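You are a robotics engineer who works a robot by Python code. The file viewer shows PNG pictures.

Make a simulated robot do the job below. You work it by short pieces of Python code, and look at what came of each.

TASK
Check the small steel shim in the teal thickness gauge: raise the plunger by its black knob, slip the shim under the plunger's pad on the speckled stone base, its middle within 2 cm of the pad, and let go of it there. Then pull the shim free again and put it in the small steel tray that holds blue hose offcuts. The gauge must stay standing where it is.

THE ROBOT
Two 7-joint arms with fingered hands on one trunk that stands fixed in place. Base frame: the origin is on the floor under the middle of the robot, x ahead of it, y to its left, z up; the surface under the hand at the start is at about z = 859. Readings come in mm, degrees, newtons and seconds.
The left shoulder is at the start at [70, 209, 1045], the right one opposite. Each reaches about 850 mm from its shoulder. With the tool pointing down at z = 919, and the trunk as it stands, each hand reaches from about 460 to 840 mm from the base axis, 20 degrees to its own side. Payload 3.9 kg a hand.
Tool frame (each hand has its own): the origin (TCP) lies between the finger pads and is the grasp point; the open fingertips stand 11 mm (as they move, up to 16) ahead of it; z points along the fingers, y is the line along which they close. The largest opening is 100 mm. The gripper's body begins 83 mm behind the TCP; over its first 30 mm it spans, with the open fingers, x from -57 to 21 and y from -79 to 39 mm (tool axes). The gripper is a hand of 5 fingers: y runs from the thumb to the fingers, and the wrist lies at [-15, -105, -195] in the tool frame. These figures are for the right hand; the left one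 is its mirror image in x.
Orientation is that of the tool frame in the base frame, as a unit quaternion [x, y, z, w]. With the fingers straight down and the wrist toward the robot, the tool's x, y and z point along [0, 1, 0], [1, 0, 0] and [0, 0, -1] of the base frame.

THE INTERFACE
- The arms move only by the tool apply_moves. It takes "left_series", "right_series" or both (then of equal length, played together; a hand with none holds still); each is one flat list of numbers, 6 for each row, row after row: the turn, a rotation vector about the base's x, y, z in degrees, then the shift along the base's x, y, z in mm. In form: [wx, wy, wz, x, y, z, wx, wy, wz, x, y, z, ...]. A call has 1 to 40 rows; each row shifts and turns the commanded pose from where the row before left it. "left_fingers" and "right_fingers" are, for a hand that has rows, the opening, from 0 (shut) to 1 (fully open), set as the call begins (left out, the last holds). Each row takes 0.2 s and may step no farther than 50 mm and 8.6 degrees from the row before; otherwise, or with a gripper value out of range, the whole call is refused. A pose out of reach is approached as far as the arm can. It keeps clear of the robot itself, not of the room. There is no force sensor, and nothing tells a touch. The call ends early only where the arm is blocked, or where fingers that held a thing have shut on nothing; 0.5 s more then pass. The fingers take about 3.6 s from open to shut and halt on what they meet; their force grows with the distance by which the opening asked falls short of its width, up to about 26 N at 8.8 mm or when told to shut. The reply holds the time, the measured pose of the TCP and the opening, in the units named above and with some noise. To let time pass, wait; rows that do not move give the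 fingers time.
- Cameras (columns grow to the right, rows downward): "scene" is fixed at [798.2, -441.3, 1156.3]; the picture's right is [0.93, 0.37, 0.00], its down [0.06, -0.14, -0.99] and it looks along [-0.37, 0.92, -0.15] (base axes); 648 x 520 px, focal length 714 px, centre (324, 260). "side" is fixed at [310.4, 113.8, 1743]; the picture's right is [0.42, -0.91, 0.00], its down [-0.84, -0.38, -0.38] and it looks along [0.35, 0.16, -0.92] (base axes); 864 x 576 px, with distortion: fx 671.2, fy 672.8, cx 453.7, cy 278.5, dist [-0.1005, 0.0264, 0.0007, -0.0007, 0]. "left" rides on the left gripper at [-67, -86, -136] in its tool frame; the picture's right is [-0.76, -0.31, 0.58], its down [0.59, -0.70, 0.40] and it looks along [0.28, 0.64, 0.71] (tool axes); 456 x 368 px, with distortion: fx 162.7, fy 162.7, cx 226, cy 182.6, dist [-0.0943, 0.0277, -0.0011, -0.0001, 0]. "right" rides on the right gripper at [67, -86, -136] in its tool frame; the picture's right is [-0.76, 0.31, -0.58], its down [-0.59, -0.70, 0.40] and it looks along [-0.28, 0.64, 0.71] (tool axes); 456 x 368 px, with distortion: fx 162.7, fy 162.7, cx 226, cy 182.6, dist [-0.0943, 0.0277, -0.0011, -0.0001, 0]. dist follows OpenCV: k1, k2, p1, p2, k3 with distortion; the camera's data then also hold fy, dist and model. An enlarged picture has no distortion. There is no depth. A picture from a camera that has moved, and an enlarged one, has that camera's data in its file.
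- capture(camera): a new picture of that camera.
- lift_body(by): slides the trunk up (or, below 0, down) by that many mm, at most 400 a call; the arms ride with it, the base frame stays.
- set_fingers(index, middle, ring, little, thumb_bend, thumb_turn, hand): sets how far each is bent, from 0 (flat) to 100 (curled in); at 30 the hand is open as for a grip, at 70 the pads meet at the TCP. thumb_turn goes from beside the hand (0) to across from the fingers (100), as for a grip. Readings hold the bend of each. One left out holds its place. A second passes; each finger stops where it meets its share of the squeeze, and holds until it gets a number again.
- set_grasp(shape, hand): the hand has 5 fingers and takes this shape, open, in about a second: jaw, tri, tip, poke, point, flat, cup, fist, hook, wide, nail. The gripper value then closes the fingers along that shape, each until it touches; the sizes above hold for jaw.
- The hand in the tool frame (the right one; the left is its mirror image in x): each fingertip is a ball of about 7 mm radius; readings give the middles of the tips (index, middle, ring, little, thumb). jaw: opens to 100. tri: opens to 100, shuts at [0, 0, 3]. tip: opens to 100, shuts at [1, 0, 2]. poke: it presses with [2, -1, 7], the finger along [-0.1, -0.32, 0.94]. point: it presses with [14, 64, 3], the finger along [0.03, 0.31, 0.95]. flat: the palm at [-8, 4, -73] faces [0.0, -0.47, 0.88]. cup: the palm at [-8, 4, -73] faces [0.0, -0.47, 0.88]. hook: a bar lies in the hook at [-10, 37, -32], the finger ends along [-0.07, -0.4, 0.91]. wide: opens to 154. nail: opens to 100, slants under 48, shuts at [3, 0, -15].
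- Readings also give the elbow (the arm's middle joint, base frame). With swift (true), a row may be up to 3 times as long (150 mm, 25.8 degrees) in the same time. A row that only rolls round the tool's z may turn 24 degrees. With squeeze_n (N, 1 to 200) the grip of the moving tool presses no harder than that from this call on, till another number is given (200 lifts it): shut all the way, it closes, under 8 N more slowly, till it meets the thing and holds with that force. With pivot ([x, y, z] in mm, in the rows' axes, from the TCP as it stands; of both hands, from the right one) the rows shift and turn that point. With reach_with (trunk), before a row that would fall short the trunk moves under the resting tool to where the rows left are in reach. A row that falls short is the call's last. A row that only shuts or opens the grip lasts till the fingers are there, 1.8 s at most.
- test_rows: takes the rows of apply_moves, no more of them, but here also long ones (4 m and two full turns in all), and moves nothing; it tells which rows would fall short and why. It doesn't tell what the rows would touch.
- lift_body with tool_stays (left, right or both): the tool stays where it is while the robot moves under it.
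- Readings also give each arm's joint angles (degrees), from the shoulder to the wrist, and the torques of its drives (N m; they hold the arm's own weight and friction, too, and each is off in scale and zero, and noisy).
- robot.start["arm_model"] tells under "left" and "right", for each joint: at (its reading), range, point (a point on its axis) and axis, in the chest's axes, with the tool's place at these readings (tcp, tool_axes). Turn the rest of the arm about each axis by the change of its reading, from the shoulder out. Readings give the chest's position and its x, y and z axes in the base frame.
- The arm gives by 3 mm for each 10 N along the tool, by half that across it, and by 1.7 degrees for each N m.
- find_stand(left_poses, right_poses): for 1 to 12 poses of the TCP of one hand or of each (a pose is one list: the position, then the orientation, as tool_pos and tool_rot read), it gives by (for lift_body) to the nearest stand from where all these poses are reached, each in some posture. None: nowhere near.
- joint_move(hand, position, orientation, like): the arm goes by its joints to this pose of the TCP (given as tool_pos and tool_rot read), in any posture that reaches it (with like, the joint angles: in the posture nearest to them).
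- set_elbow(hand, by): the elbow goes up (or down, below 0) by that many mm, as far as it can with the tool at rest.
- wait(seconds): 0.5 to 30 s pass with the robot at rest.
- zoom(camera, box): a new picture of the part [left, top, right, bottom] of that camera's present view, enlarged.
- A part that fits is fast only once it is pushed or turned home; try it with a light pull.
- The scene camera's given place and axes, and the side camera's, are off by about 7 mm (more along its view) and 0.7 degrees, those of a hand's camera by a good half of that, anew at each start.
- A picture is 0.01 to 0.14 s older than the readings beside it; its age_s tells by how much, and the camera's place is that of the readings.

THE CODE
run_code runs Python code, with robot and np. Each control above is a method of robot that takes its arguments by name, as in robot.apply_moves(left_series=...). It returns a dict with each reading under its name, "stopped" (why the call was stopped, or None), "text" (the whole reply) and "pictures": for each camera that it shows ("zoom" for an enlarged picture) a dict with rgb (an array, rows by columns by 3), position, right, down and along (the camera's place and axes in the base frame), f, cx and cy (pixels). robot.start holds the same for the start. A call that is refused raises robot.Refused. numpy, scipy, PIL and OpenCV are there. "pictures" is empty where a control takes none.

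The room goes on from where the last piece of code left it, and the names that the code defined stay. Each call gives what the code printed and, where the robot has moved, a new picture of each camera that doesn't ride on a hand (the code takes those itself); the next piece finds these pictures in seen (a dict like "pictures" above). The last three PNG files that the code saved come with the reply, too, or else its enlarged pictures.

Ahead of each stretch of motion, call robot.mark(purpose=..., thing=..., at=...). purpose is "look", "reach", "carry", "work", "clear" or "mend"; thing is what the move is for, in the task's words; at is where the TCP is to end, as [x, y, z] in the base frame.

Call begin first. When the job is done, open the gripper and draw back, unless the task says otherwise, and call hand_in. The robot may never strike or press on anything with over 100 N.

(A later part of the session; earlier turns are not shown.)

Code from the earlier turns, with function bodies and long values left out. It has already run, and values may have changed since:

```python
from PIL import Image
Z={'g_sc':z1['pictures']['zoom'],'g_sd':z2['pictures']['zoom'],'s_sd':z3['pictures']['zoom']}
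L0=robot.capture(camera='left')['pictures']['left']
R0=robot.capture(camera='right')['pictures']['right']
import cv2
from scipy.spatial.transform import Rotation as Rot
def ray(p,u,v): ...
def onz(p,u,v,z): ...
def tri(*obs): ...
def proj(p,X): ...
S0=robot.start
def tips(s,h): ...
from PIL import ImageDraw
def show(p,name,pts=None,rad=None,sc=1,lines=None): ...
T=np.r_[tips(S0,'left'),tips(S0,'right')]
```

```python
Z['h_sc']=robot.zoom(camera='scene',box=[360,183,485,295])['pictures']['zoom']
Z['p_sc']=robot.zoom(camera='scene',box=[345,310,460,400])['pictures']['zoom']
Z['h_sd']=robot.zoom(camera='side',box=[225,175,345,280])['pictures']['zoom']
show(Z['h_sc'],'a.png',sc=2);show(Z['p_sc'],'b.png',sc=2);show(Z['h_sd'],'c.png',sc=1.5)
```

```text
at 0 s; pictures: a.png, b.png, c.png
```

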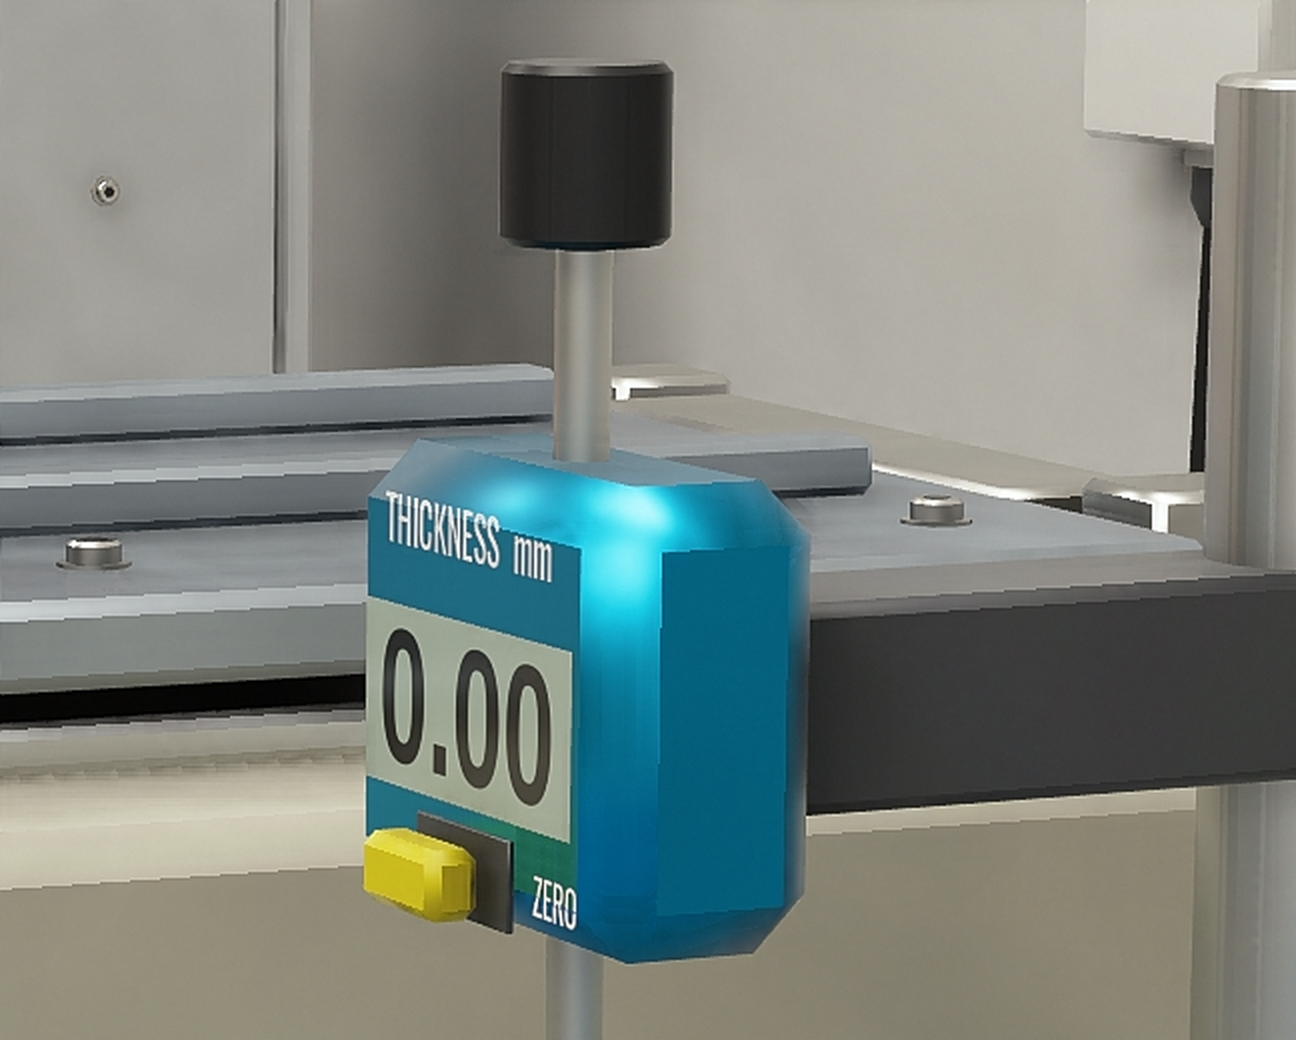

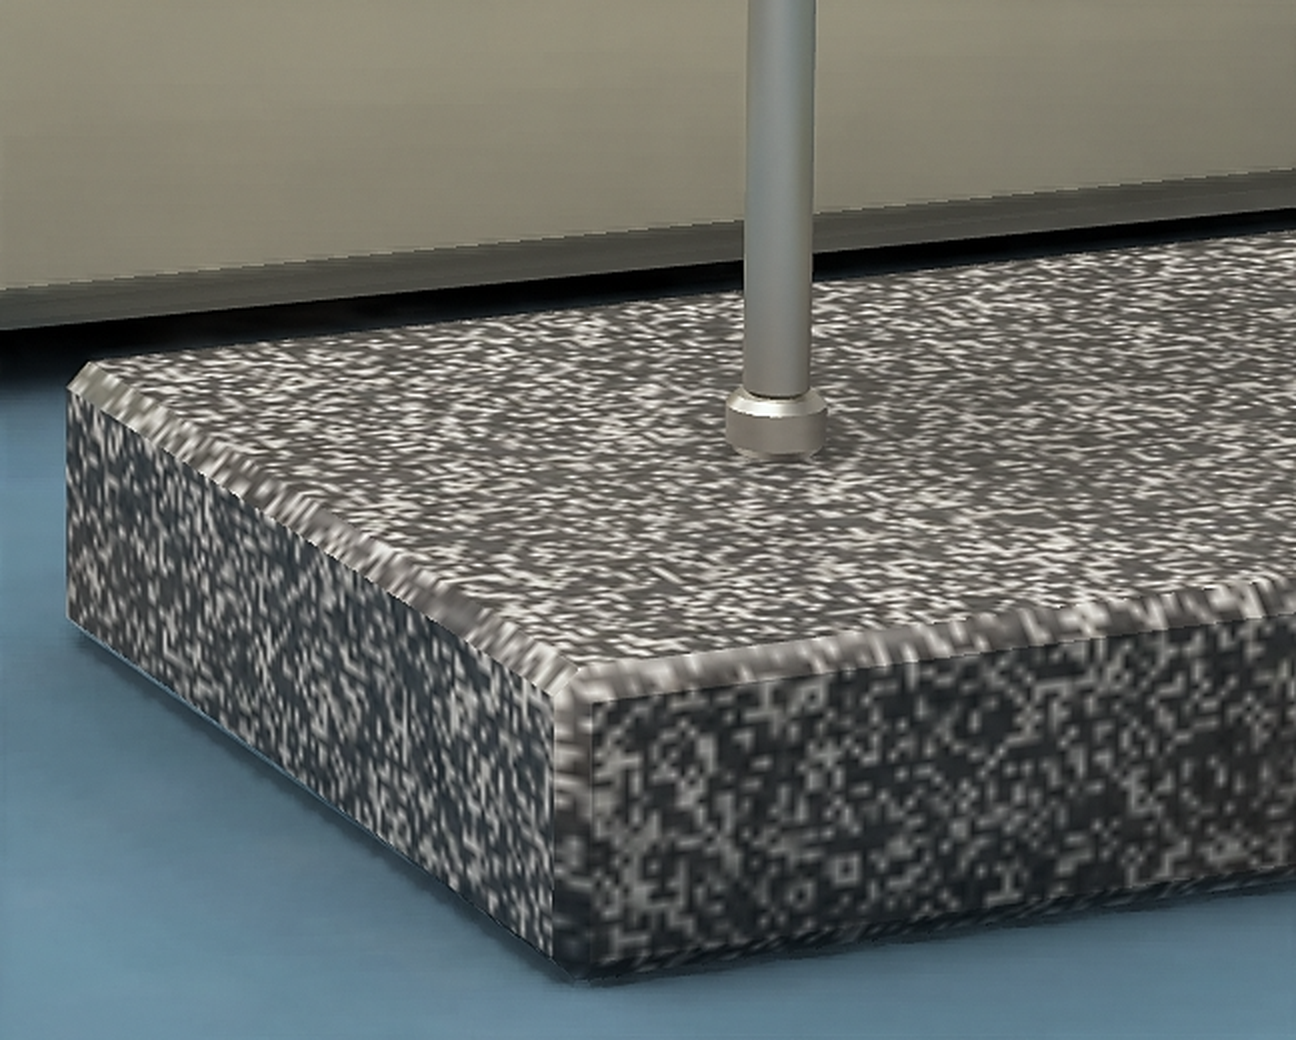

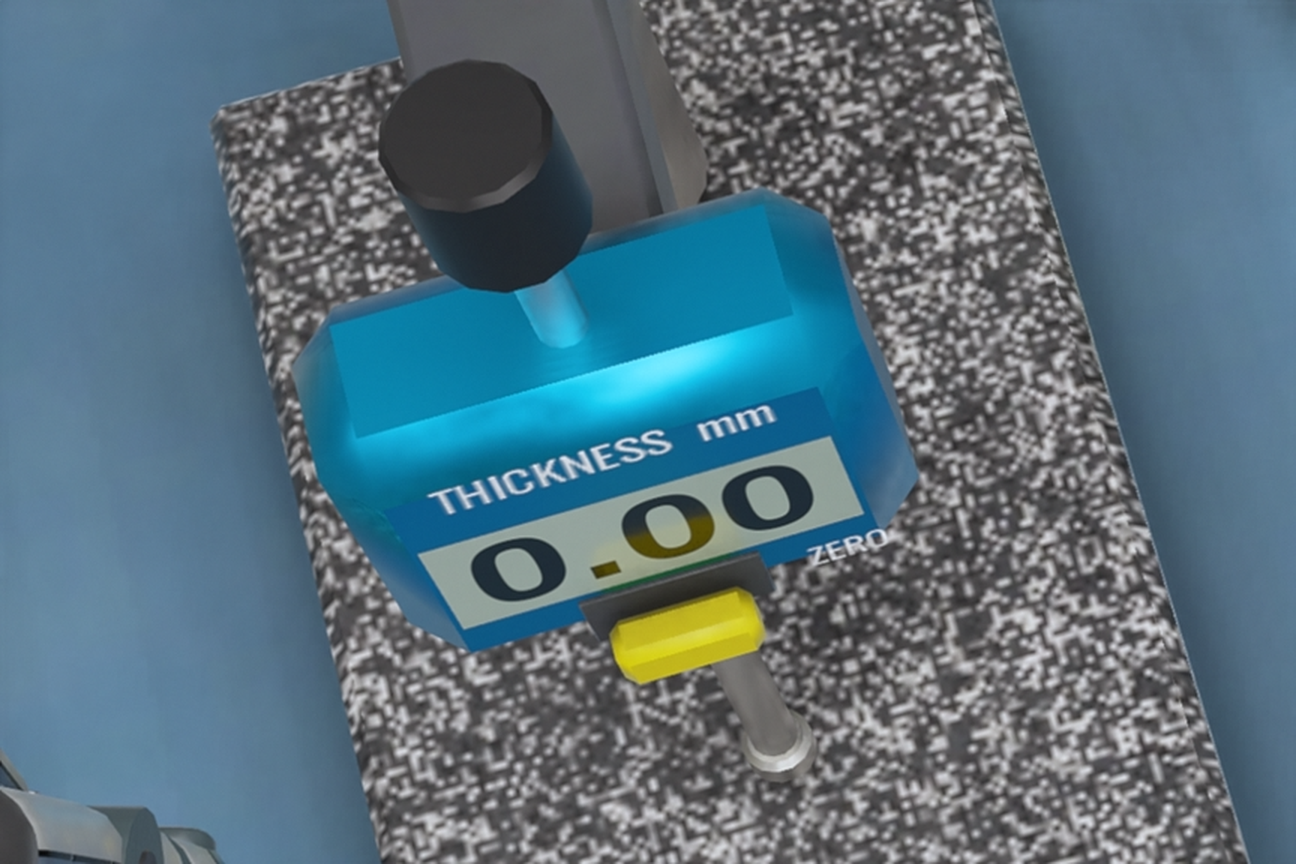

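```python
Z['m_sc']=robot.zoom(camera='scene',box=[175,170,455,370])['pictures']['zoom']
Z['m_sd']=robot.zoom(camera='side',box=[0,90,260,510])['pictures']['zoom']
Z['y_sd']=robot.zoom(camera='side',box=[410,232,570,385])['pictures']['zoom']
show(Z['m_sc'],'a.png',sc=2);show(Z['m_sd'],'b.png',sc=1.5);show(Z['y_sd'],'c.png',sc=1.5)
```

```text
at 0 s; pictures: a.png, b.png, c.png
```

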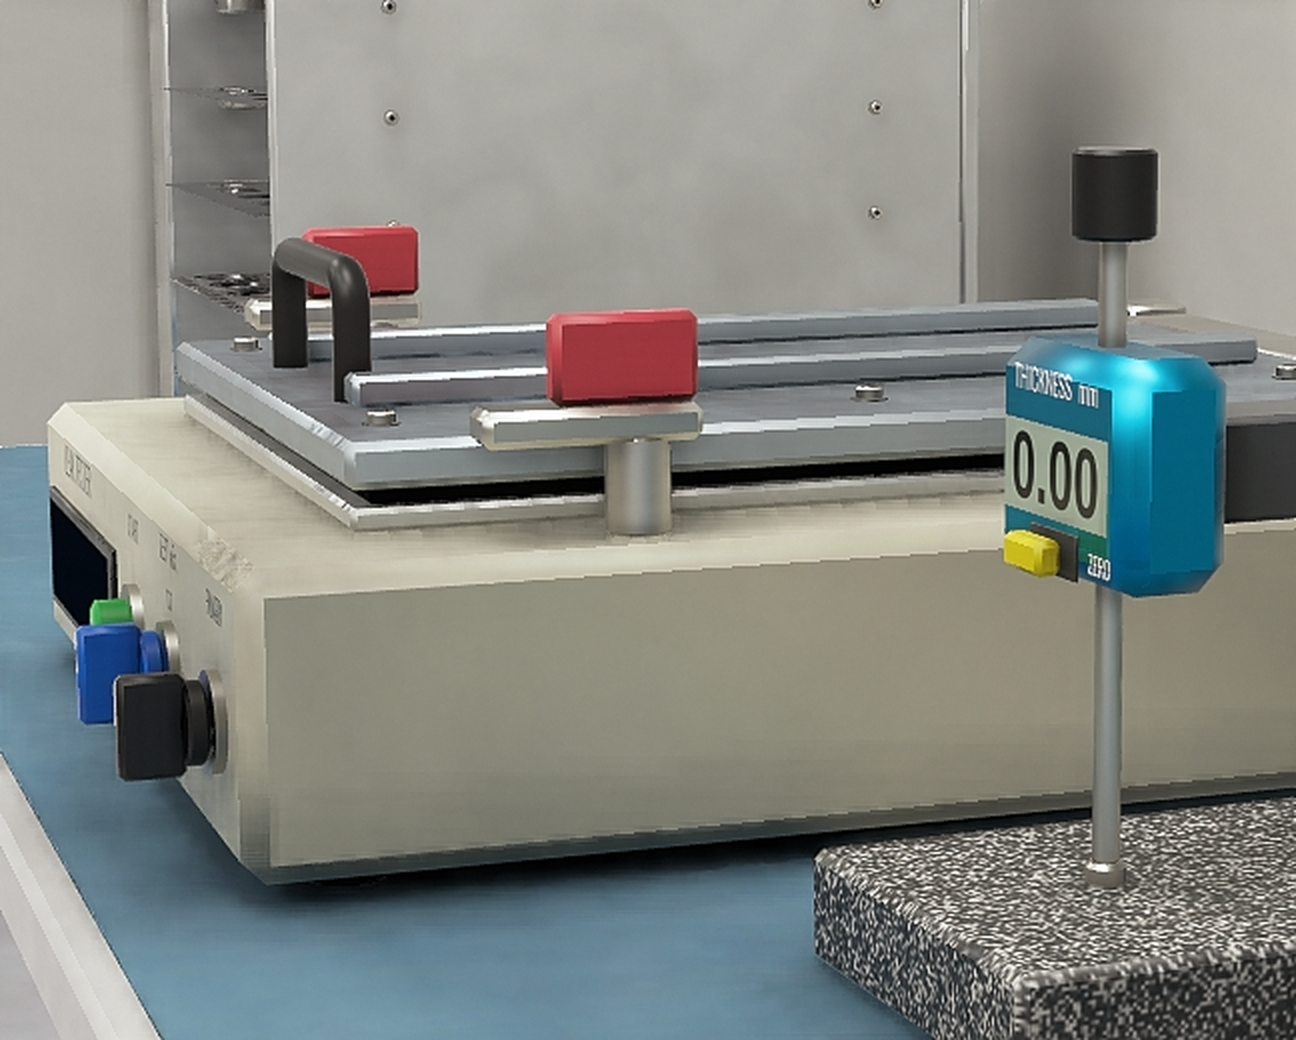

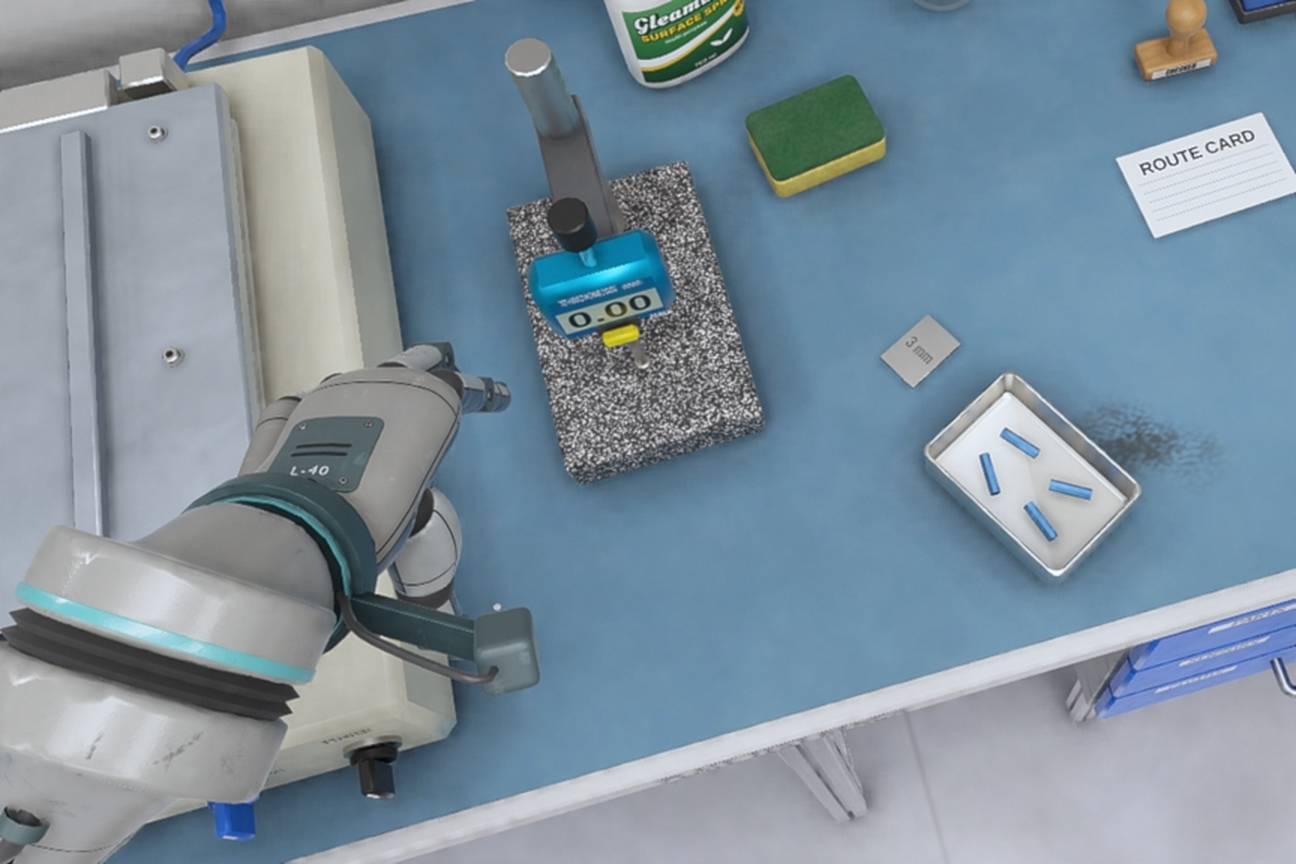

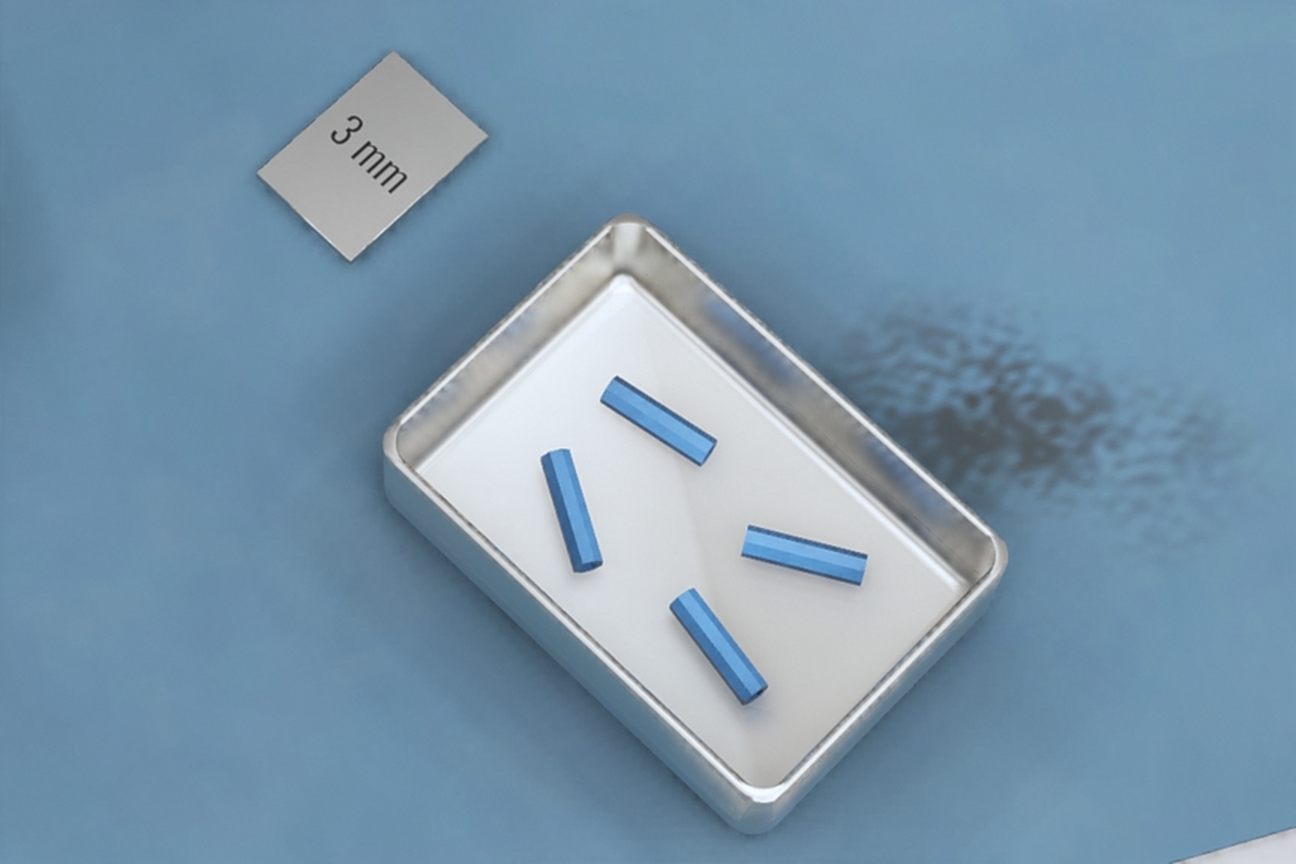

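```python
from scipy.optimize import least_squares
CAM={'sc':'scene','sd':'side','l':'left','r':'right'}
for k,p in Z.items(): p['cam']=CAM[k.split('_')[-1]]
OBS={ # name: [(key,u,v,scale,sigma_px_in_shown)]
'knob':[('h_sc',587,65,2),('h_sd',462,130,1.5),('g_l',177,224,2)],
'col':[('g_sc',424,48.5,1),('g_sd',304,50,1),('g_l',42,132,2)],
'padtop':[('p_sc',777,407,2),('h_sd',777,738,1.5),('g_r',331,295,2)],
'sA':[('s_sc',363,326,1),('s_sd',570,255,1),('s_r',453,240,2),('g_l',864,163,2)],
'sB':[('s_sc',465,268,1),('s_sd',433,130,1),('s_r',444,167,2),('g_l',779,167,2)],
'sC':[('s_sc',224,198,1),('s_sd',233,309,1),('s_r',289,148,2),('g_l',756,261,2)],
'sD':[('s_sd',369,438,1),('s_r',296,229,2),('g_l',842,261,2)],
'c1':[('c_sd',245,437,1),('c_r',197,295,2),('c_l',334,631,2)],
'c2':[('c_sd',436,377,1),('c_r',484,437,2),('c_l',555,354,2)],
'c3':[('c_sd',491,478,1),('c_r',468,593,2),('c_l',798,336,2)],
'c4':[('c_sd',295,542,1),('c_r',161,457,2),('c_l',548,645,2)],
'scr1':[('h_sc',94,541,2),('m_sd',172,354,1.5)],
'scr2':[('h_sc',936,499,2),('m_sd',155,131,1.5)],
'dTL':[('h_sc',367,597,2),('h_sd',418,553,1.5),('g_l',268,413,2)],
'dTR':[('h_sc',572,653,2),('h_sd',830,436,1.5),('g_l',378,290,2)],
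'dBR':[('h_sc',570,843,2),('h_sd',864,514,1.5),('g_l',409,323,2),('g_r',350,132,2)],
'dBL':[('h_sc',366,775,2),('h_sd',464,629,1.5),('g_l',303,445,2)],
'hTR':[('h_sc',630,485,2),('h_sd',793,316,1.5)],
'hTRb':[('h_sc',759,480,2),('h_sd',765,205,1.5)],
'hTL':[('h_sc',418,439,2),('h_sd',357,437,1.5)],
'sFR':[('p_sc',580,665,2),('g_sd',574,466,1)],
'sFL':[('p_sc',91,361,2),('tl_sd',971,432,1.5)],
}
KNOWN=[('t_sc',151,578,2,T[9],0.8),('t_sc',344,728,2,T[4],1.0),('t_sc',1088,328,2,T[8],1.0),('t_sc',1095,573,2,T[6],1.0),('t_sc',835,729,2,T[1],1.0),
       ('tl_sd',775,234,1.5,T[0],0.8),('tr_sd',410,232,1.5,T[5],0.8),('c_r',618,558,2,T[5],0.8),('c_r',706,647,2,T[6],0.8),('g_l',140,416,2,T[0],0.8),('g_l',88,471,2,T[1],0.8)]
cams=['scene','side','left','right']
def corr(p,c):
    q=dict(p);A=np.c_[p['right'],p['down'],p['along']]
    q['position']=p['position']+A@c[:3]
    A2=A@Rot.from_rotvec(np.radians(c[3:])).as_matrix()
    q['right'],q['down'],q['along']=A2.T
    return q
def solveBA(extra=None,zsig=2.0):
    global CC,P
    names=list(OBS)
    X0=np.array([tri(*[(Z[k],u/s,v/s) for k,u,v,s in OBS[n]])[0] for n in names])
    def unpack(x): return {c:x[6*i:6*i+6] for i,c in enumerate(cams)},dict(zip(names,x[24:].reshape(-1,3)))
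    def err(k,u,v,s,X,C):
        p=corr(Z[k],C[Z[k]['cam']]);d=(X-p['position'])@p['along']
        return (proj(p,X)[0]-[u/s,v/s])*d/p['f']
    def f(x):
        C,P=unpack(x);r=[]
        for c in cams:
            s=np.array([4,4,7,.45,.45,.45])*(1 if c in('scene','side') else .55); r+=list(C[c]/s)
        for n in names:
            for k,u,v,s in OBS[n]: r+=list(err(k,u,v,s,P[n],C)/(1.0 if n in('sFR','sFL','col') else 0.4))
        for k,u,v,s,X,sg in KNOWN: r+=list(err(k,u,v,s,X,C)/sg)
        r+=list((P['knob']-P['padtop'])[:2]/0.3)
        zt=np.mean([P[n][2] for n in('sA','sB','sC','sD')])-3
        r+=[(P[n][2]-3-zt)/0.1 for n in('sA','sB','sC','sD')]+[(P[n][2]-0.5-zt)/0.4 for n in('c1','c2','c3','c4')]
        r+=[(zt-859)/zsig,(P['scr1'][2]-P['scr2'][2])/0.3,(P['sFR'][2]-P['sFL'][2])/0.3]
        if extra: r+=extra(C,P)
        return np.array(r)
    s=least_squares(f,np.r_[np.zeros(24),X0.ravel()],loss='soft_l1')
    CC,P=unpack(s.x);cov=np.linalg.inv(s.jac.T@s.jac);sd=np.sqrt(np.diag(cov))[24:].reshape(-1,3)
    print('cost',s.cost,len(s.fun),np.abs(s.fun).max())
    for c in cams: print(c,np.round(CC[c],2).tolist())
    return names,sd
names,sd=solveBA()
for n,s in zip(names,sd): print(n,P[n],s)
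def cz(p): return corr(p,CC[p['cam']])
def zoom(cam,box):
    p=robot.zoom(camera=cam,box=[int(b) for b in box])['pictures']['zoom'];p['cam']=cam;return p
```

```text
cost 34.21397439047154 185 3.9327272596968155
scene [4.85, -1.58, 2.58, -0.1, -0.35, 0.36]
side [1.42, -1.29, -8.95, 0.14, 0.15, -0.27]
left [1.84, 0.66, -0.37, -0.16, -0.27, 0.27]
right [1.81, 4.02, -1.16, -0.05, 0.21, -0.55]
knob [ 562.4  460.5 1103.3] [0.7 0.9 0.9]
col [ 649.   541.7 1098.3] [1.1 1.5 1.2]
padtop [562.5 460.5 898.2] [0.8 1.  1.2]
sA [685.3 268.  860.9] [0.9 0.9 1.3]
sB [697.8 300.2 860.9] [1.  0.9 1.3]
sC [650.8 317.4 860.9] [0.9 0.9 1.3]
sD [638.1 285.1 860.9] [0.9 0.9 1.3]
c1 [885.4 222.8 858.2] [1.5 1.1 1.3]
c2 [975.7 132.4 858.5] [1.8 1.2 1.3]
c3 [921.5  78.4 858.6] [1.6 1.1 1.3]
c4 [831.1 168.8 858.3] [1.3 1.  1.3]
scr1 [ 412.5  685.3 1003.2] [0.9 1.7 1.3]
scr2 [ 541.1  797.7 1003.1] [1.1 2.2 1.3]
dTL [ 528.5  470.9 1026.8] [0.7 1.  1. ]
dTR [ 570.6  425.5 1026.4] [0.7 0.8 0.9]
dBR [ 570.7  425.4 1000.7] [0.7 0.8 0.9]
dBL [ 528.4  471.  1000.7] [0.7 1.  1. ]
hTR [ 577.2  430.3 1049.2] [0.7 0.9 0.9]
hTRb [ 591.7  443.3 1049. ] [0.7 0.9 0.9]
hTL [ 533.8  477.5 1048.8] [0.7 1.  0.9]
sFR [564.8 367.2 893.3] [1.6 1.5 1.5]
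sFL [472.1 468.2 893.2] [1.7 1.7 1.5]
at 0 s; pictures: none, as the robot has not moved
```

```python
def T2(*o): return tri(*[(cz(Z[k]),u/s,v/s) for k,u,v,s in o])
def U(a): return np.array([np.cos(np.radians(a)),np.sin(np.radians(a)),0])
PAD=np.array([562.5,460.5,0]);gy=np.degrees(np.arctan2(*(P['hTL']-P['hTR'])[1::-1]))-90;print('gauge yaw',gy)
def G(X): X=np.array(X)-PAD;return np.array([X@U(gy),X@U(gy+90),X[2]])
for n in ['dTL','dBR','hTR','hTRb','hTL','sFR','sFL','col','scr1','scr2']: print(n,G(P[n]))
for n,o in {'btn':[('h_sc',424,876,2),('h_sd',758,632,1.5)],
 'mach front bottom':[('m_sc',270,866,2),('m_sd',456,722,1.5)],
 'mach front top':[('m_sc',264,598,2),('m_sd',416,715,1.5)],
 'power':[('m_sc',120,678,2),('m_sd',377,795,1.5)]}.items():
    X,e=T2(*o);print(n,X,G(X),e)
Z['f_sc']=dict(S0['pictures']['scene'],cam='scene');Z['f_sd']=dict(S0['pictures']['side'],cam='side');Z['f_l']=dict(L0,cam='left');Z['f_r']=dict(R0,cam='right')
for n,o in {'t1':[('y_sd',627,217,1.5),('s_r',483,309,2),('f_sc',452,423,1)],'t2':[('y_sd',388,442,1.5),('s_r',181,295,2),('f_sc',385,404,1)],
 't3':[('y_sd',762,797,1.5),('s_r',213,671,2),('f_sc',301,438,1)],'t4':[('y_sd',1005,552,1.5),('s_r',537,639,2),('f_sc',376,465,1)]}.items():
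    X,e=T2(*o);print(n,X,e);P[n]=X
TR=np.array([P['t%d'%i] for i in (1,2,3,4)])
SH=np.mean([P[n] for n in('sA','sB','sC','sD')],0);print('shim',SH,np.linalg.norm(P['sA']-P['sB']),np.linalg.norm(P['sC']-P['sB']),np.degrees(np.arctan2(*(P['sB']+P['sA']-P['sC']-P['sD'])[1::-1])))
for z in (975,985,990): print(z,G(onz(cz(Z['m_sd']),327/1.5,60/1.5,z)),G(onz(cz(Z['m_sd']),360/1.5,360/1.5,z)))
# red clamp: intersect the scene rays with planes beside the machine
for uv in [(547,312),(697,310),(472,420),(638,533)]:
    o,d=ray(cz(Z['m_sc']),uv[0]/2,uv[1]/2)
    for w in(215,): 
        t=(w-G(o)[1])/(d@U(gy+90));print(uv,o+t*d,G(o+t*d))
for v in (65,247):
    o,d=ray(cz(Z['h_sc']),587/2,v/2);t=(PAD-o)[:2]@d[:2]/(d[:2]@d[:2]);print('knob z',o+t*d, 'dia',172/2*((o+t*d-o)@Z['h_sc']['along'])/Z['h_sc']['f'])
o,d=ray(cz(Z['h_sc']),628/2,963/2);t=(P['hTR']-o)[:2]@d[:2]/(d[:2]@d[:2]);print('head bottom',o+t*d)
print('shelf corner',T2(('f_sc',486,19,1),('f_l',283,238,3)))
for uv in [(610,388),(707,453),(555,453),(588,567),(746,541),(865,569),(682,596),(755,695)]: print(onz(cz(Z['y_sd']),uv[0]/1.5,uv[1]/1.5,865))
```

```text
gauge yaw 42.583193992659375
dTL [ -18.    30.7 1026.8]
dBR [ -17.7  -31.4 1000.7]
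hTR [  -9.6  -32.2 1049.2]
hTRb [   9.9  -32.4 1049. ]
hTL [  -9.6   31.9 1048.8]
sFR [-61.5 -70.2 893.3]
sFL [-61.3  66.9 893.2]
col [ 118.6    1.3 1098.3]
scr1 [  41.7  267.  1003.2]
scr2 [ 212.4  262.7 1003.1]
btn [548.4 433.1 993.6] [-29.  -10.7 993.6] [0.2 0.2]
mach front bottom [293.6 451.8 874.3] [-203.9  175.6  874.3] [0.4 0.4]
mach front top [292.6 444.8 960.7] [-209.3  171.   960.7] [4.4 4.4]
power [239.8 450.2 930.9] [-244.5  210.8  930.9] [1.2 1.2]
t1 [665.9 221.8 893.7] [0.3 1.4 1.1]
t2 [587.7 251.  892. ] [0.7 0.8 0.3]
t3 [544.2 134.5 893.8] [0.3 0.9 0.8]
t4 [624.9 105.6 893. ] [1.1 0.7 0.6]
shim [668.  292.7 860.9] 34.49213987495484 50.113277186667005 -20.015160089409008
975 [260.  154.1 975. ] [ 18.  165.4 975. ]
985 [251.2 151.  985. ] [ 12.3 162.2 985. ]
990 [246.8 149.5 990. ] [  9.5 160.6 990. ]
(547, 312) [ 345.6  553.1 1041.8] [ -97.   215.  1041.8]
(697, 310) [ 384.6  589.  1040.2] [ -44.1  215.  1040.2]
(472, 420) [ 326.1  535.2 1007.2] [-123.5  215.  1007.2]
(638, 533) [368.5 574.2 965.5] [-65.9 215.  965.5]
knob z [ 562.5  460.5 1103.8] dia 23.83469617481193
knob z [ 562.8  460.6 1078.5] dia 23.93357511264337
head bottom [577.8 430.4 983.7]
shelf corner (array([ 621.6,  600.6, 1332.5]), array([0.3, 0.3]))
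[633.  210.4 865. ]
[627.3 181.5 865. ]
[611.5 215.8 865. ]
[587.7 196.3 865. ]
[610.2 163.7 865. ]
[615.8 134.3 865. ]
[590.6 172.4 865. ]
[574.9 146.4 865. ]
at 0 s; pictures: none, as the robot has not moved
```

```python
robot.mark(purpose='reach',thing='small steel shim',at=[655,297,858])
S=robot.set_grasp(shape='nail',hand='left')
print(S['text'])
p=zoom('scene',[195,15,325,150]);show(cz(p),'a.png',tips(S,'left'),7,2)
p=zoom('left',[110,120,290,300]);show(cz(p),'b.png',tips(S,'left'),7,2)
```

```text
clock: 0.9
left_tool_pos: [381.7, 380.0, 1177.9]
left_tool_rot: [0.523, 0.852, 0.0, 0.0]
left_finger_gap: 99.8
left_shape: nail
left_bend: [30.0, 89.0, 91.0, 92.0, 29.0, 98.0]
left_fingertips: [[-0.3, 54.8, -0.5], [9.1, -9.9, -30.1], [24.4, -14.9, -35.4], [34.5, -14.4, -43.3], [-0.1, -59.0, 2.4]]
left_joint angles: [165.2, 78.6, 70.5, 108.8, -25.7, -153.4, 112.4]
left_joint torques: [7.82, -10.48, 4.9, -2.28, -0.44, -0.24, -0.09]
left_elbow: [101.6, 487.1, 1123.7]
right_tool_pos: [581.4, -0.1, 1188.9]
right_tool_rot: [0.523, 0.852, 0.0, 0.0]
right_finger_gap: 99.8
right_shape: jaw
right_bend: [30.0, 30.0, 30.0, 30.0, 30.0, 98.0]
right_fingertips: [[6.0, 55.7, -0.2], [-11.0, 57.6, 4.6], [-28.5, 56.6, -0.5], [-43.2, 53.0, -21.0], [0.2, -58.5, 2.9]]
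right_joint angles: [159.1, 1.9, 30.7, 64.0, 8.0, -72.3, 19.9]
right_joint torques: [12.39, 2.36, 1.25, -8.07, -0.15, 0.4, 0.27]
right_elbow: [196.0, -201.1, 1302.1]
trunk travel left (down, up): [-686.0, 154.0]
chest position: [-0.0, 0.1, 1045.4]
chest axes: [[1.0, 0.0, 0.0], [0.0, 1.0, 0.0], [0.0, 0.0, 1.0]]
at 1 s; pictures: scene, side, a.png, b.png
```

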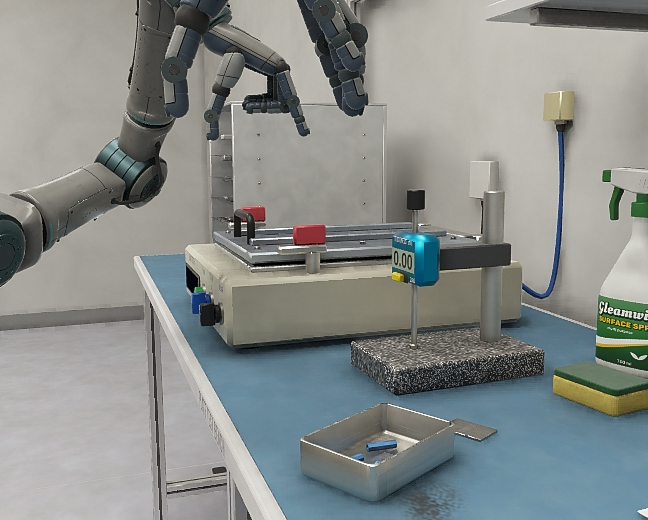

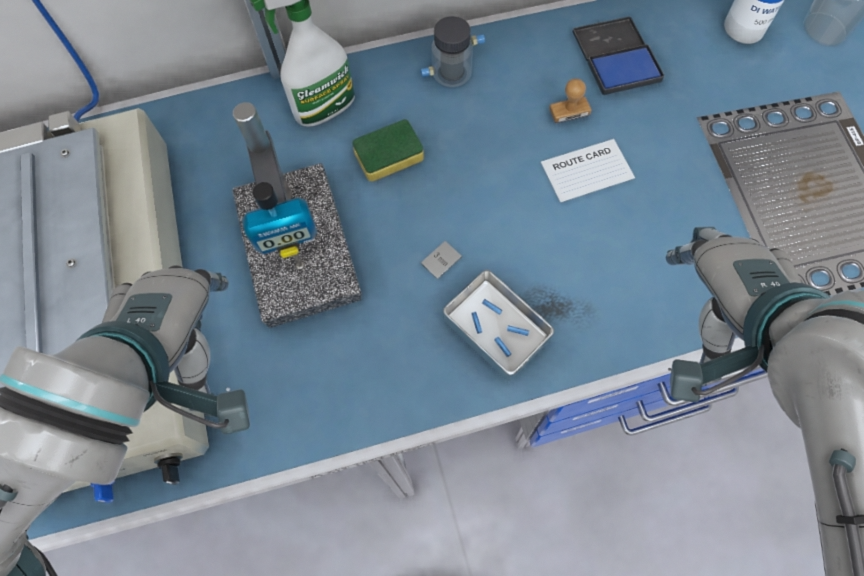

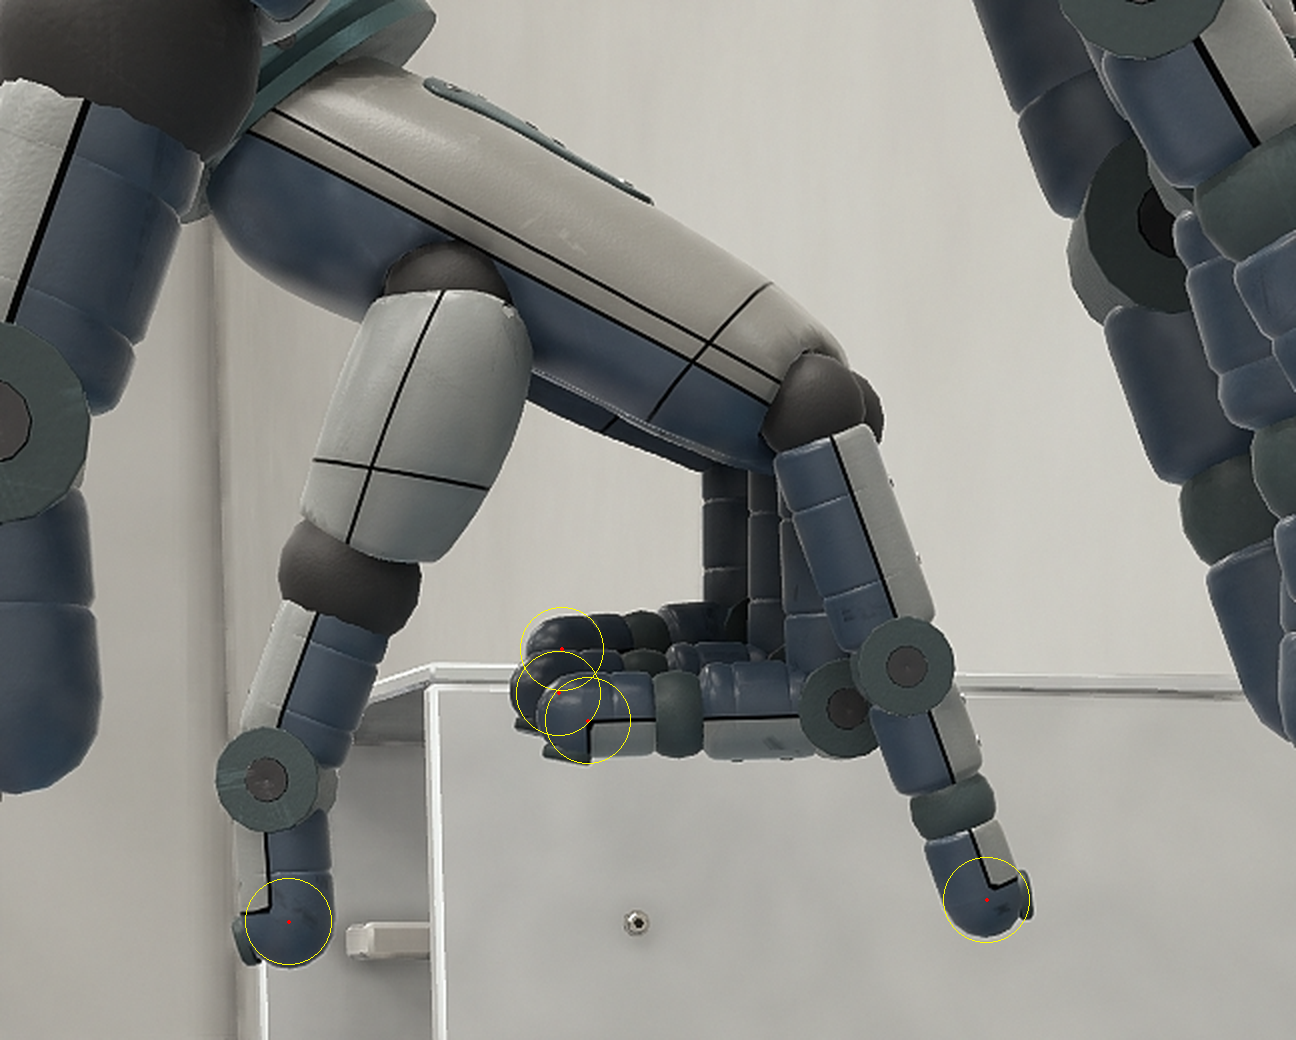

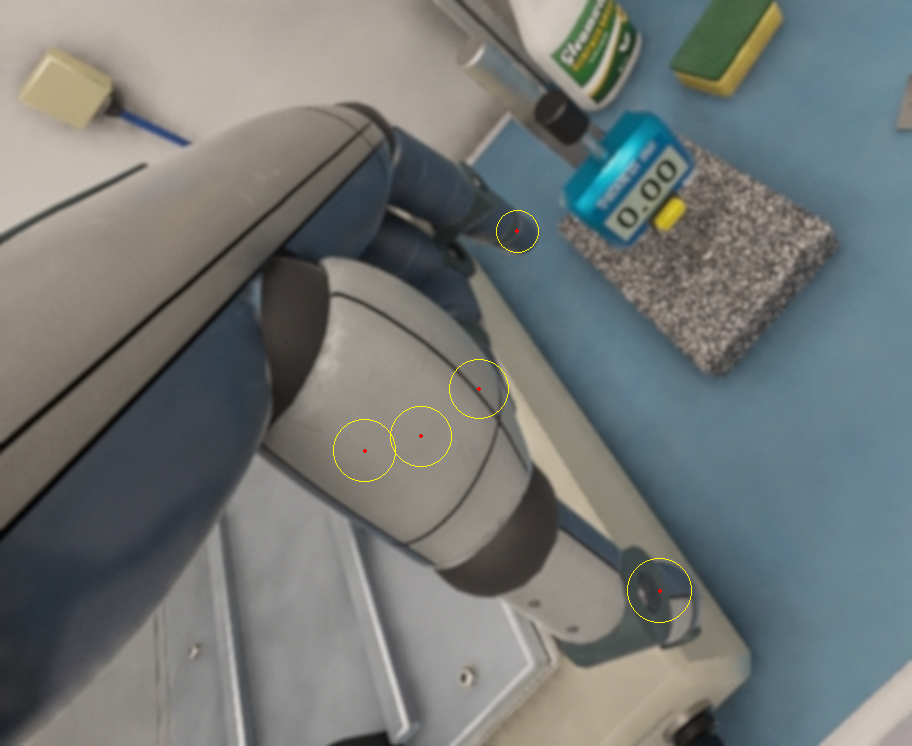

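```python
def pose(s,h): return np.array(s[h+'_tool_pos']),Rot.from_quat(s[h+'_tool_rot']).as_matrix()
pL,RL=pose(S0,'left')
for n,o in {'palm seam':[('t_sc',637,323,2),('tl_sd',672,293,1.5)],'thenar':[('t_sc',402,408,2),('tl_sd',668,677,1.5)],'pip':[('t_sc',773,547,2),('tl_sd',760,228,1.5)]}.items():
    X,e=T2(*o);print(n,RL.T@(X-pL),e)
AM=S0['arm_model']
def fk(h,q,cz_=1045.4):
    m=AM[h];R=np.eye(3);t=np.zeros(3);pts=[]
    for i in range(7):
        p=np.array(m['point'][i]);pts.append(R@p+t)
        Ri=Rot.from_rotvec(np.radians(q[i]-m['at'][i])*np.array(m['axis'][i])).as_matrix()
        t=R@(p-Ri@p)+t;R=R@Ri
    o=np.array([0,0,cz_])
    return R@np.array(m['tcp'])+t+o,R@np.array(m['tool_axes']).T,np.array(pts)+o
def ik(h,p,R,q0,cz_=1045.4):
    lo,hi=np.array(AM[h]['range']).T
    def f(q):
        a,B,_=fk(h,q,cz_);return np.r_[a-p,200*Rot.from_matrix(B@R.T).as_rotvec(),0.01*(q-q0)]
    s=least_squares(f,np.clip(q0,lo+1,hi-1),bounds=(lo,hi));return s.x,np.linalg.norm(s.fun[:6])
def Rtool(psi,roll=0,pitch=0):
    y=U(psi);z=np.array([0,0,-1.]);R=np.c_[np.cross(y,z),y,z]
    return Rot.from_rotvec(np.radians(pitch)*R[:,0]).as_matrix()@Rot.from_rotvec(np.radians(roll)*y).as_matrix()@R
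print(Rtool(70,-20)@[15,-105,-195],Rtool(70,0)@[15,-105,-195])
def seg(a,b,r,r2=None,n=5):
    r2=r if r2 is None else r2
    return [np.r_[np.array(a)*(1-t)+np.array(b)*t,r*(1-t)+r2*t] for t in np.linspace(0,1,n)]
def handmodel(h,ti=(3,24,-10),tt=(3,-24,-10)):
    s=[]
    for x in (7,-8,-25,-45): s+=seg((x,22,-83),(x*0.8-2,-55,-125),13,16,n=8)
    s+=seg((8,27,-81),(6,42,-39),9)+seg((6,42,-39),ti,8)
    s+=seg((8,-33,-100),(7,-38,-79),12,17,3)+seg((7,-38,-79),(4,-47,-53),17,11,3)+seg((4,-47,-53),(2,min(tt[1]-12,-40),-22),10)+seg((2,min(tt[1]-12,-40),-22),tt,8)
    for x,x2,z in((-11,-9,-31),(-28,-24,-36),(-45,-35,-44)): s+=seg((x,27,-80),(x,29,z),8.5)+seg((x,29,z),(x2,-13,z),8)
    s+=seg((-15,-70,-148),(-15,-105,-195),38,45,4)
    s+=seg((20,-85,-150),(68,-92,-146),10)+[np.array([70,-92,-143,21])]
    s=np.array(s,float)
    if h=='left': s[:,0]*=-1
    return s
def place(m,p,R): return np.c_[m[:,:3]@R.T+p,m[:,3]]
GA=np.c_[U(gy),U(gy+90),[0,0,1]]
BOX={'head':([-17,-39,984],[17,39,1049]),'btn':([-30,-14,985],[-17,14,1001]),'garm':([17,-16,1000],[140,16,1036]),'col':([103,-16,890],[135,16,1099]),'stem':([-4,-4,900],[4,4,1080]),'knob':([-12,-12,1078],[12,12,1104]),
 'stone':([-65,-72,858],[158,70,893]),'mach':([-220,170,858],[270,700,972]),'plate':([-165,235,970],[240,700,1010]),'clamp':([-128,195,970],[-40,240,1043]),'shelf':([135,-1000,1290],[500,66,1350])}
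def dbox(s,lo,hi):
    X=(s[:,:3]-PAD)@GA;d=np.maximum(np.array(lo)-X,X-np.array(hi))
    return (np.linalg.norm(np.maximum(d,0),axis=1)+np.minimum(d.max(1),0)-s[:,3]).min()
TRS=np.array(sum([seg(TR[i]-[0,0,k],TR[(i+1)%4]-[0,0,k],2,n=20) for i in range(4) for k in(2,12,22)],[]))
def dd(a,b): return (np.linalg.norm(a[:,None,:3]-b[None,:,:3],axis=2)-a[:,None,3]-b[None,:,3]).min()
def clear(s):
    d={k:dbox(s,*v) for k,v in BOX.items()};d['tray']=dd(s,TRS);return d
def armsph(h,q,cz_=1045.4):
    _,_,pts=fk(h,q,cz_);return np.array(seg(pts[1],pts[3],55,n=8)+seg(pts[3],pts[5],52,42,n=12))
HL=handmodel('left');HR=handmodel('right',(1,19,2),(0,-19,2))
qL0=np.array(S['left_joint angles']);qR0=np.array(S['right_joint angles'])
KN=np.array([562.5,460.5,1092])
for phi in (10,15,20,25):
  for psi in (-18,-8,2):
    R=Rtool(psi,90-phi);w=KN+R@[-15,-105,-195];q,e=ik('right',KN,R,qR0)
    print(phi,psi,w,round(np.linalg.norm(w-[70,-209,1045])),q,round(e,1))
```

```text
palm seam [-22.1  10.6 -86.1] [0.3 0.3]
thenar [-20.8 -42.5 -67.6] [0.4 0.4]
pip [-16.8  40.9 -37.2] [0.1 0.1]
[-111.8  -71.   178.1] [-50.  -93.5 195. ]
10 -18 [ 402.5  307.8 1111.1] 618 [100.  -23.   90.   56.9   9.9  47.6 -28.6] 41.9
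10 -8 [ 431.4  282.4 1111.1] 614 [ 99.5 -23.   90.   52.9  18.   35.4 -31.4] 29.2
10 2 [ 464.4  262.3 1111.1] 618 [ 98.9 -23.   90.   48.2  34.   22.2 -41.9] 23.4
15 -18 [ 403.2  310.1 1128. ] 622 [102.1 -23.   90.   56.4  17.   48.4 -35.6] 44.3
15 -8 [ 431.8  284.7 1128. ] 618 [101.6 -23.   90.   52.6  26.3  37.  -40.6] 32.0
15 2 [ 464.3  264.7 1128. ] 622 [100.9 -23.   90.   47.9  43.7  25.1 -53.9] 26.3
20 -18 [ 404.4  313.8 1144.6] 629 [104.1 -23.   90.   55.9  23.5  49.5 -42.5] 48.0
20 -8 [ 432.3  288.6 1144.6] 624 [103.5 -23.   90.   52.2  33.4  38.9 -49.1] 36.0
20 2 [ 464.1  268.6 1144.6] 627 [102.8 -23.   90.   47.8  50.6  28.4 -63.3] 30.4
25 -18 [ 406.1  318.8 1160.8] 636 [105.9 -23.   90.   55.3  29.4  50.9 -49. ] 52.7
25 -8 [ 433.   293.8 1160.8] 631 [105.3 -23.   90.   51.8  39.3  41.2 -56.7] 41.2
25 2 [ 464.   273.9 1160.8] 634 [104.5 -23.   90.   47.6  55.4  31.9 -71. ] 35.6
at 1 s; pictures: none, as the robot has not moved
```

```python
def quat(R): return Rot.from_matrix(R).as_quat()
def row(p0,R0,p1,R1): return list(np.degrees(Rot.from_matrix(R1@R0.T).as_rotvec()))+list(np.array(p1)-p0)
pR,RR=pose(S,'right')
fork=np.array([3,101,-36.])
for psi,pit,sh in [(62,55,0),(62,55,-10),(62,55,-20),(62,55,8)]:
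    R=Rtool(psi,0,pit);p=np.array([562.5,460.5,1066])+sh*U(66)-R@fork
    q,e=ik('right',p,R,qR0)
    print(psi,pit,sh,p,p+R@[-15,-105,-195],q,round(e,1))
    print(robot.test_rows(right_series=[float(v) for v in row(pR,RR,p,R)])['text'])
    print(robot.find_stand(right_poses=[[float(v) for v in np.r_[p,quat(R)]]])['text'])
R=Rtool(4,85)
print(robot.test_rows(right_series=[float(v) for v in row(pR,RR,KN,R)])['text'])
```

```text
62 55 0 [ 524.1  381.9 1128.1] [ 584.1  462.7 1325.9] [124.1 -23.   90.   36.9 -31.8 -97.4  34.9] 203.4
right hand would fall short: row 1 (row 1: the arm would meet the robot's body; short by 306.0 mm and 50.0 degrees; no clear posture reaches the last pose from here; with reach_with the robot looks for a place from which the rows are in reach)
right fingertips at the last pose, as now bent (base frame): [[533.0, 413.0, 1082.0], [547.0, 403.0, 1078.0], [563.0, 398.0, 1081.0], [584.0, 404.0, 1096.0], [507.0, 351.0, 1173.0]]
by: None
62 55 -10 [ 520.   372.8 1128.1] [ 580.   453.6 1325.9] [124.3 -23.   90.   36.7 -30.6 -99.5  35.5] 197.2
right hand would fall short: row 1 (row 1: the arm would meet the robot's body; short by 299.0 mm and 50.0 degrees; no clear posture reaches the last pose from here; with reach_with the robot looks for a place from which the rows are in reach)
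right fingertips at the last pose, as now bent (base frame): [[529.0, 404.0, 1082.0], [543.0, 394.0, 1078.0], [559.0, 389.0, 1081.0], [580.0, 395.0, 1096.0], [502.0, 342.0, 1173.0]]
by: None
62 55 -20 [ 516.   363.6 1128.1] [ 575.9  444.5 1325.9] [ 124.6  -23.    90.    36.5  -29.4 -101.7   36.2] 190.9
right hand would fall short: row 1 (row 1: the arm would meet the robot's body; short by 291.0 mm and 50.0 degrees; no clear posture reaches the last pose from here; with reach_with the robot looks for a place from which the rows are in reach)
right fingertips at the last pose, as now bent (base frame): [[525.0, 395.0, 1082.0], [539.0, 385.0, 1078.0], [555.0, 380.0, 1081.0], [576.0, 386.0, 1096.0], [498.0, 332.0, 1173.0]]
by: None
62 55 8 [ 527.4  389.2 1128.1] [ 587.3  470.  1325.9] [123.9 -23.   90.   37.1 -32.7 -95.7  34.4] 208.5
right hand would fall short: row 1 (row 1: the arm would meet the robot's body; short by 314.0 mm and 51.0 degrees; no clear posture reaches the last pose from here; with reach_with the robot looks for a place from which the rows are in reach)
right fingertips at the last pose, as now bent (base frame): [[536.0, 420.0, 1082.0], [550.0, 410.0, 1078.0], [567.0, 405.0, 1081.0], [587.0, 411.0, 1096.0], [510.0, 358.0, 1173.0]]
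by: None
right hand would fall short: row 1 (row 1: joint 2 at its end (1 is at the shoulder); short by 30.0 mm and 6.0 degrees; no clear posture reaches the last pose from here; with reach_with the robot looks for a place from which the rows are in reach)
right fingertips at the last pose, as now bent (base frame): [[617.0, 465.0, 1097.0], [618.0, 468.0, 1080.0], [619.0, 462.0, 1063.0], [616.0, 440.0, 1050.0], [504.0, 460.0, 1091.0]]
at 1 s; pictures: scene, side
```

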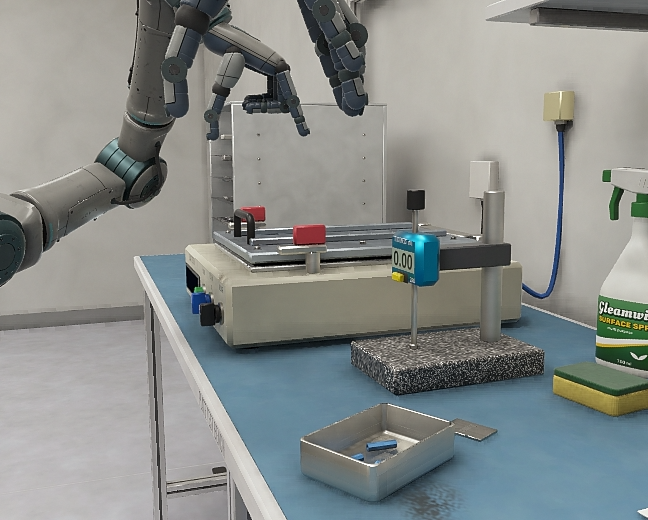

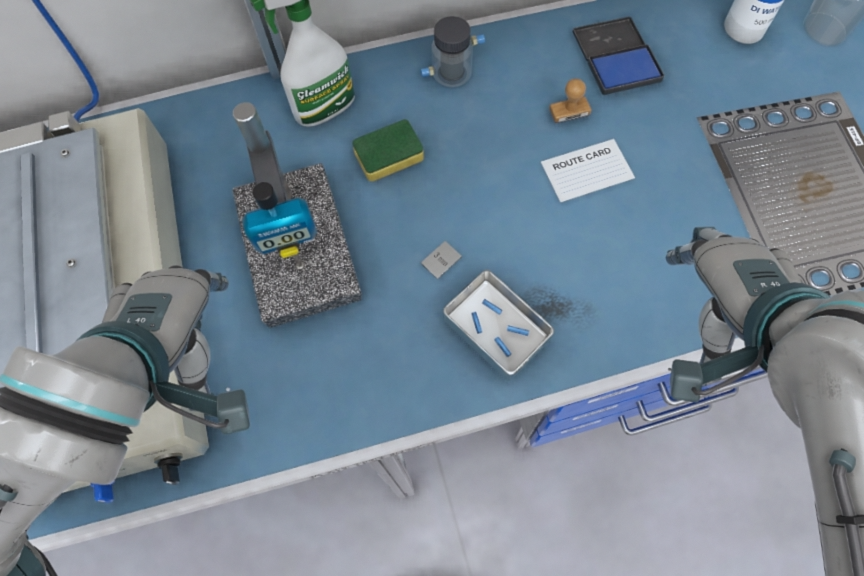

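```python
for psi,pit,sh in [(62,-52,0),(62,-52,-10),(62,-52,-20),(62,-52,6),(62,-52,12),(62,-60,0),(62,-45,0)]:
    R=Rtool(psi,0,pit);p=np.array([562.5,460.5,1066])+sh*U(66)-R@fork
    q,e=ik('right',p,R,qR0)
    print(psi,pit,sh,p,p+R@[-15,-105,-195],q,round(e,1))
    print(robot.test_rows(right_series=[float(v) for v in row(pR,RR,p,R)])['text'].split('\n')[0])
    print(robot.find_stand(right_poses=[[float(v) for v in np.r_[p,quat(R)]]])['text'])
```

```text
62 -52 0 [549.3 429.2 964.2] [ 460.   229.4 1001.6] [ 99.3 -23.   67.4  52.  -39.6  18.4 -35. ] 0.0
every row is in reach
by: 0.0
62 -52 -10 [545.2 420.1 964.2] [ 456.   220.3 1001.6] [106.  -23.   59.7  56.7 -40.1  23.6 -26.2] 0.0
every row is in reach
by: 0.0
62 -52 -20 [541.1 411.  964.2] [ 451.9  211.2 1001.6] [111.1 -23.   54.9  61.  -39.7  27.8 -21.4] 0.0
every row is in reach
by: 0.0
62 -52 6 [551.7 434.7 964.2] [ 462.5  234.9 1001.6] [ 93.  -23.   75.9  48.9 -36.2  14.  -47.8] 0.0
every row is in reach
by: 0.0
62 -52 12 [554.2 440.2 964.2] [ 464.9  240.4 1001.6] [ 83.9 -23.   89.5  47.1 -18.2   9.7 -81.9] 2.7
right hand would fall short: row 1 (row 1: the arm would meet the robot's body; short by 5.0 mm and 1.0 degrees; the last pose is in reach with the trunk moved by -50.0 mm; with reach_with the robot looks for a place from which the rows are in reach)
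by: None
62 -60 0 [556.1 442.  960.5] [465.4 239.5 967.1] [ 78.9 -23.   89.9  46.2 -69.3  15.4 -38.9] 4.4
right hand would fall short: row 1 (row 1: joint 2 at its end (1 is at the shoulder); short by 8.0 mm and 1.0 degrees; the last pose is in reach with the trunk moved by -50.0 mm; with reach_with the robot looks for a place from which the rows are in reach)
by: None
62 -45 0 [543.6 418.5 969.1] [ 457.2  224.2 1032.8] [108.8 -23.   61.9  55.7 -20.7  12.9 -38.5] 0.0
every row is in reach
by: 0.0
at 1 s; pictures: scene, side
```

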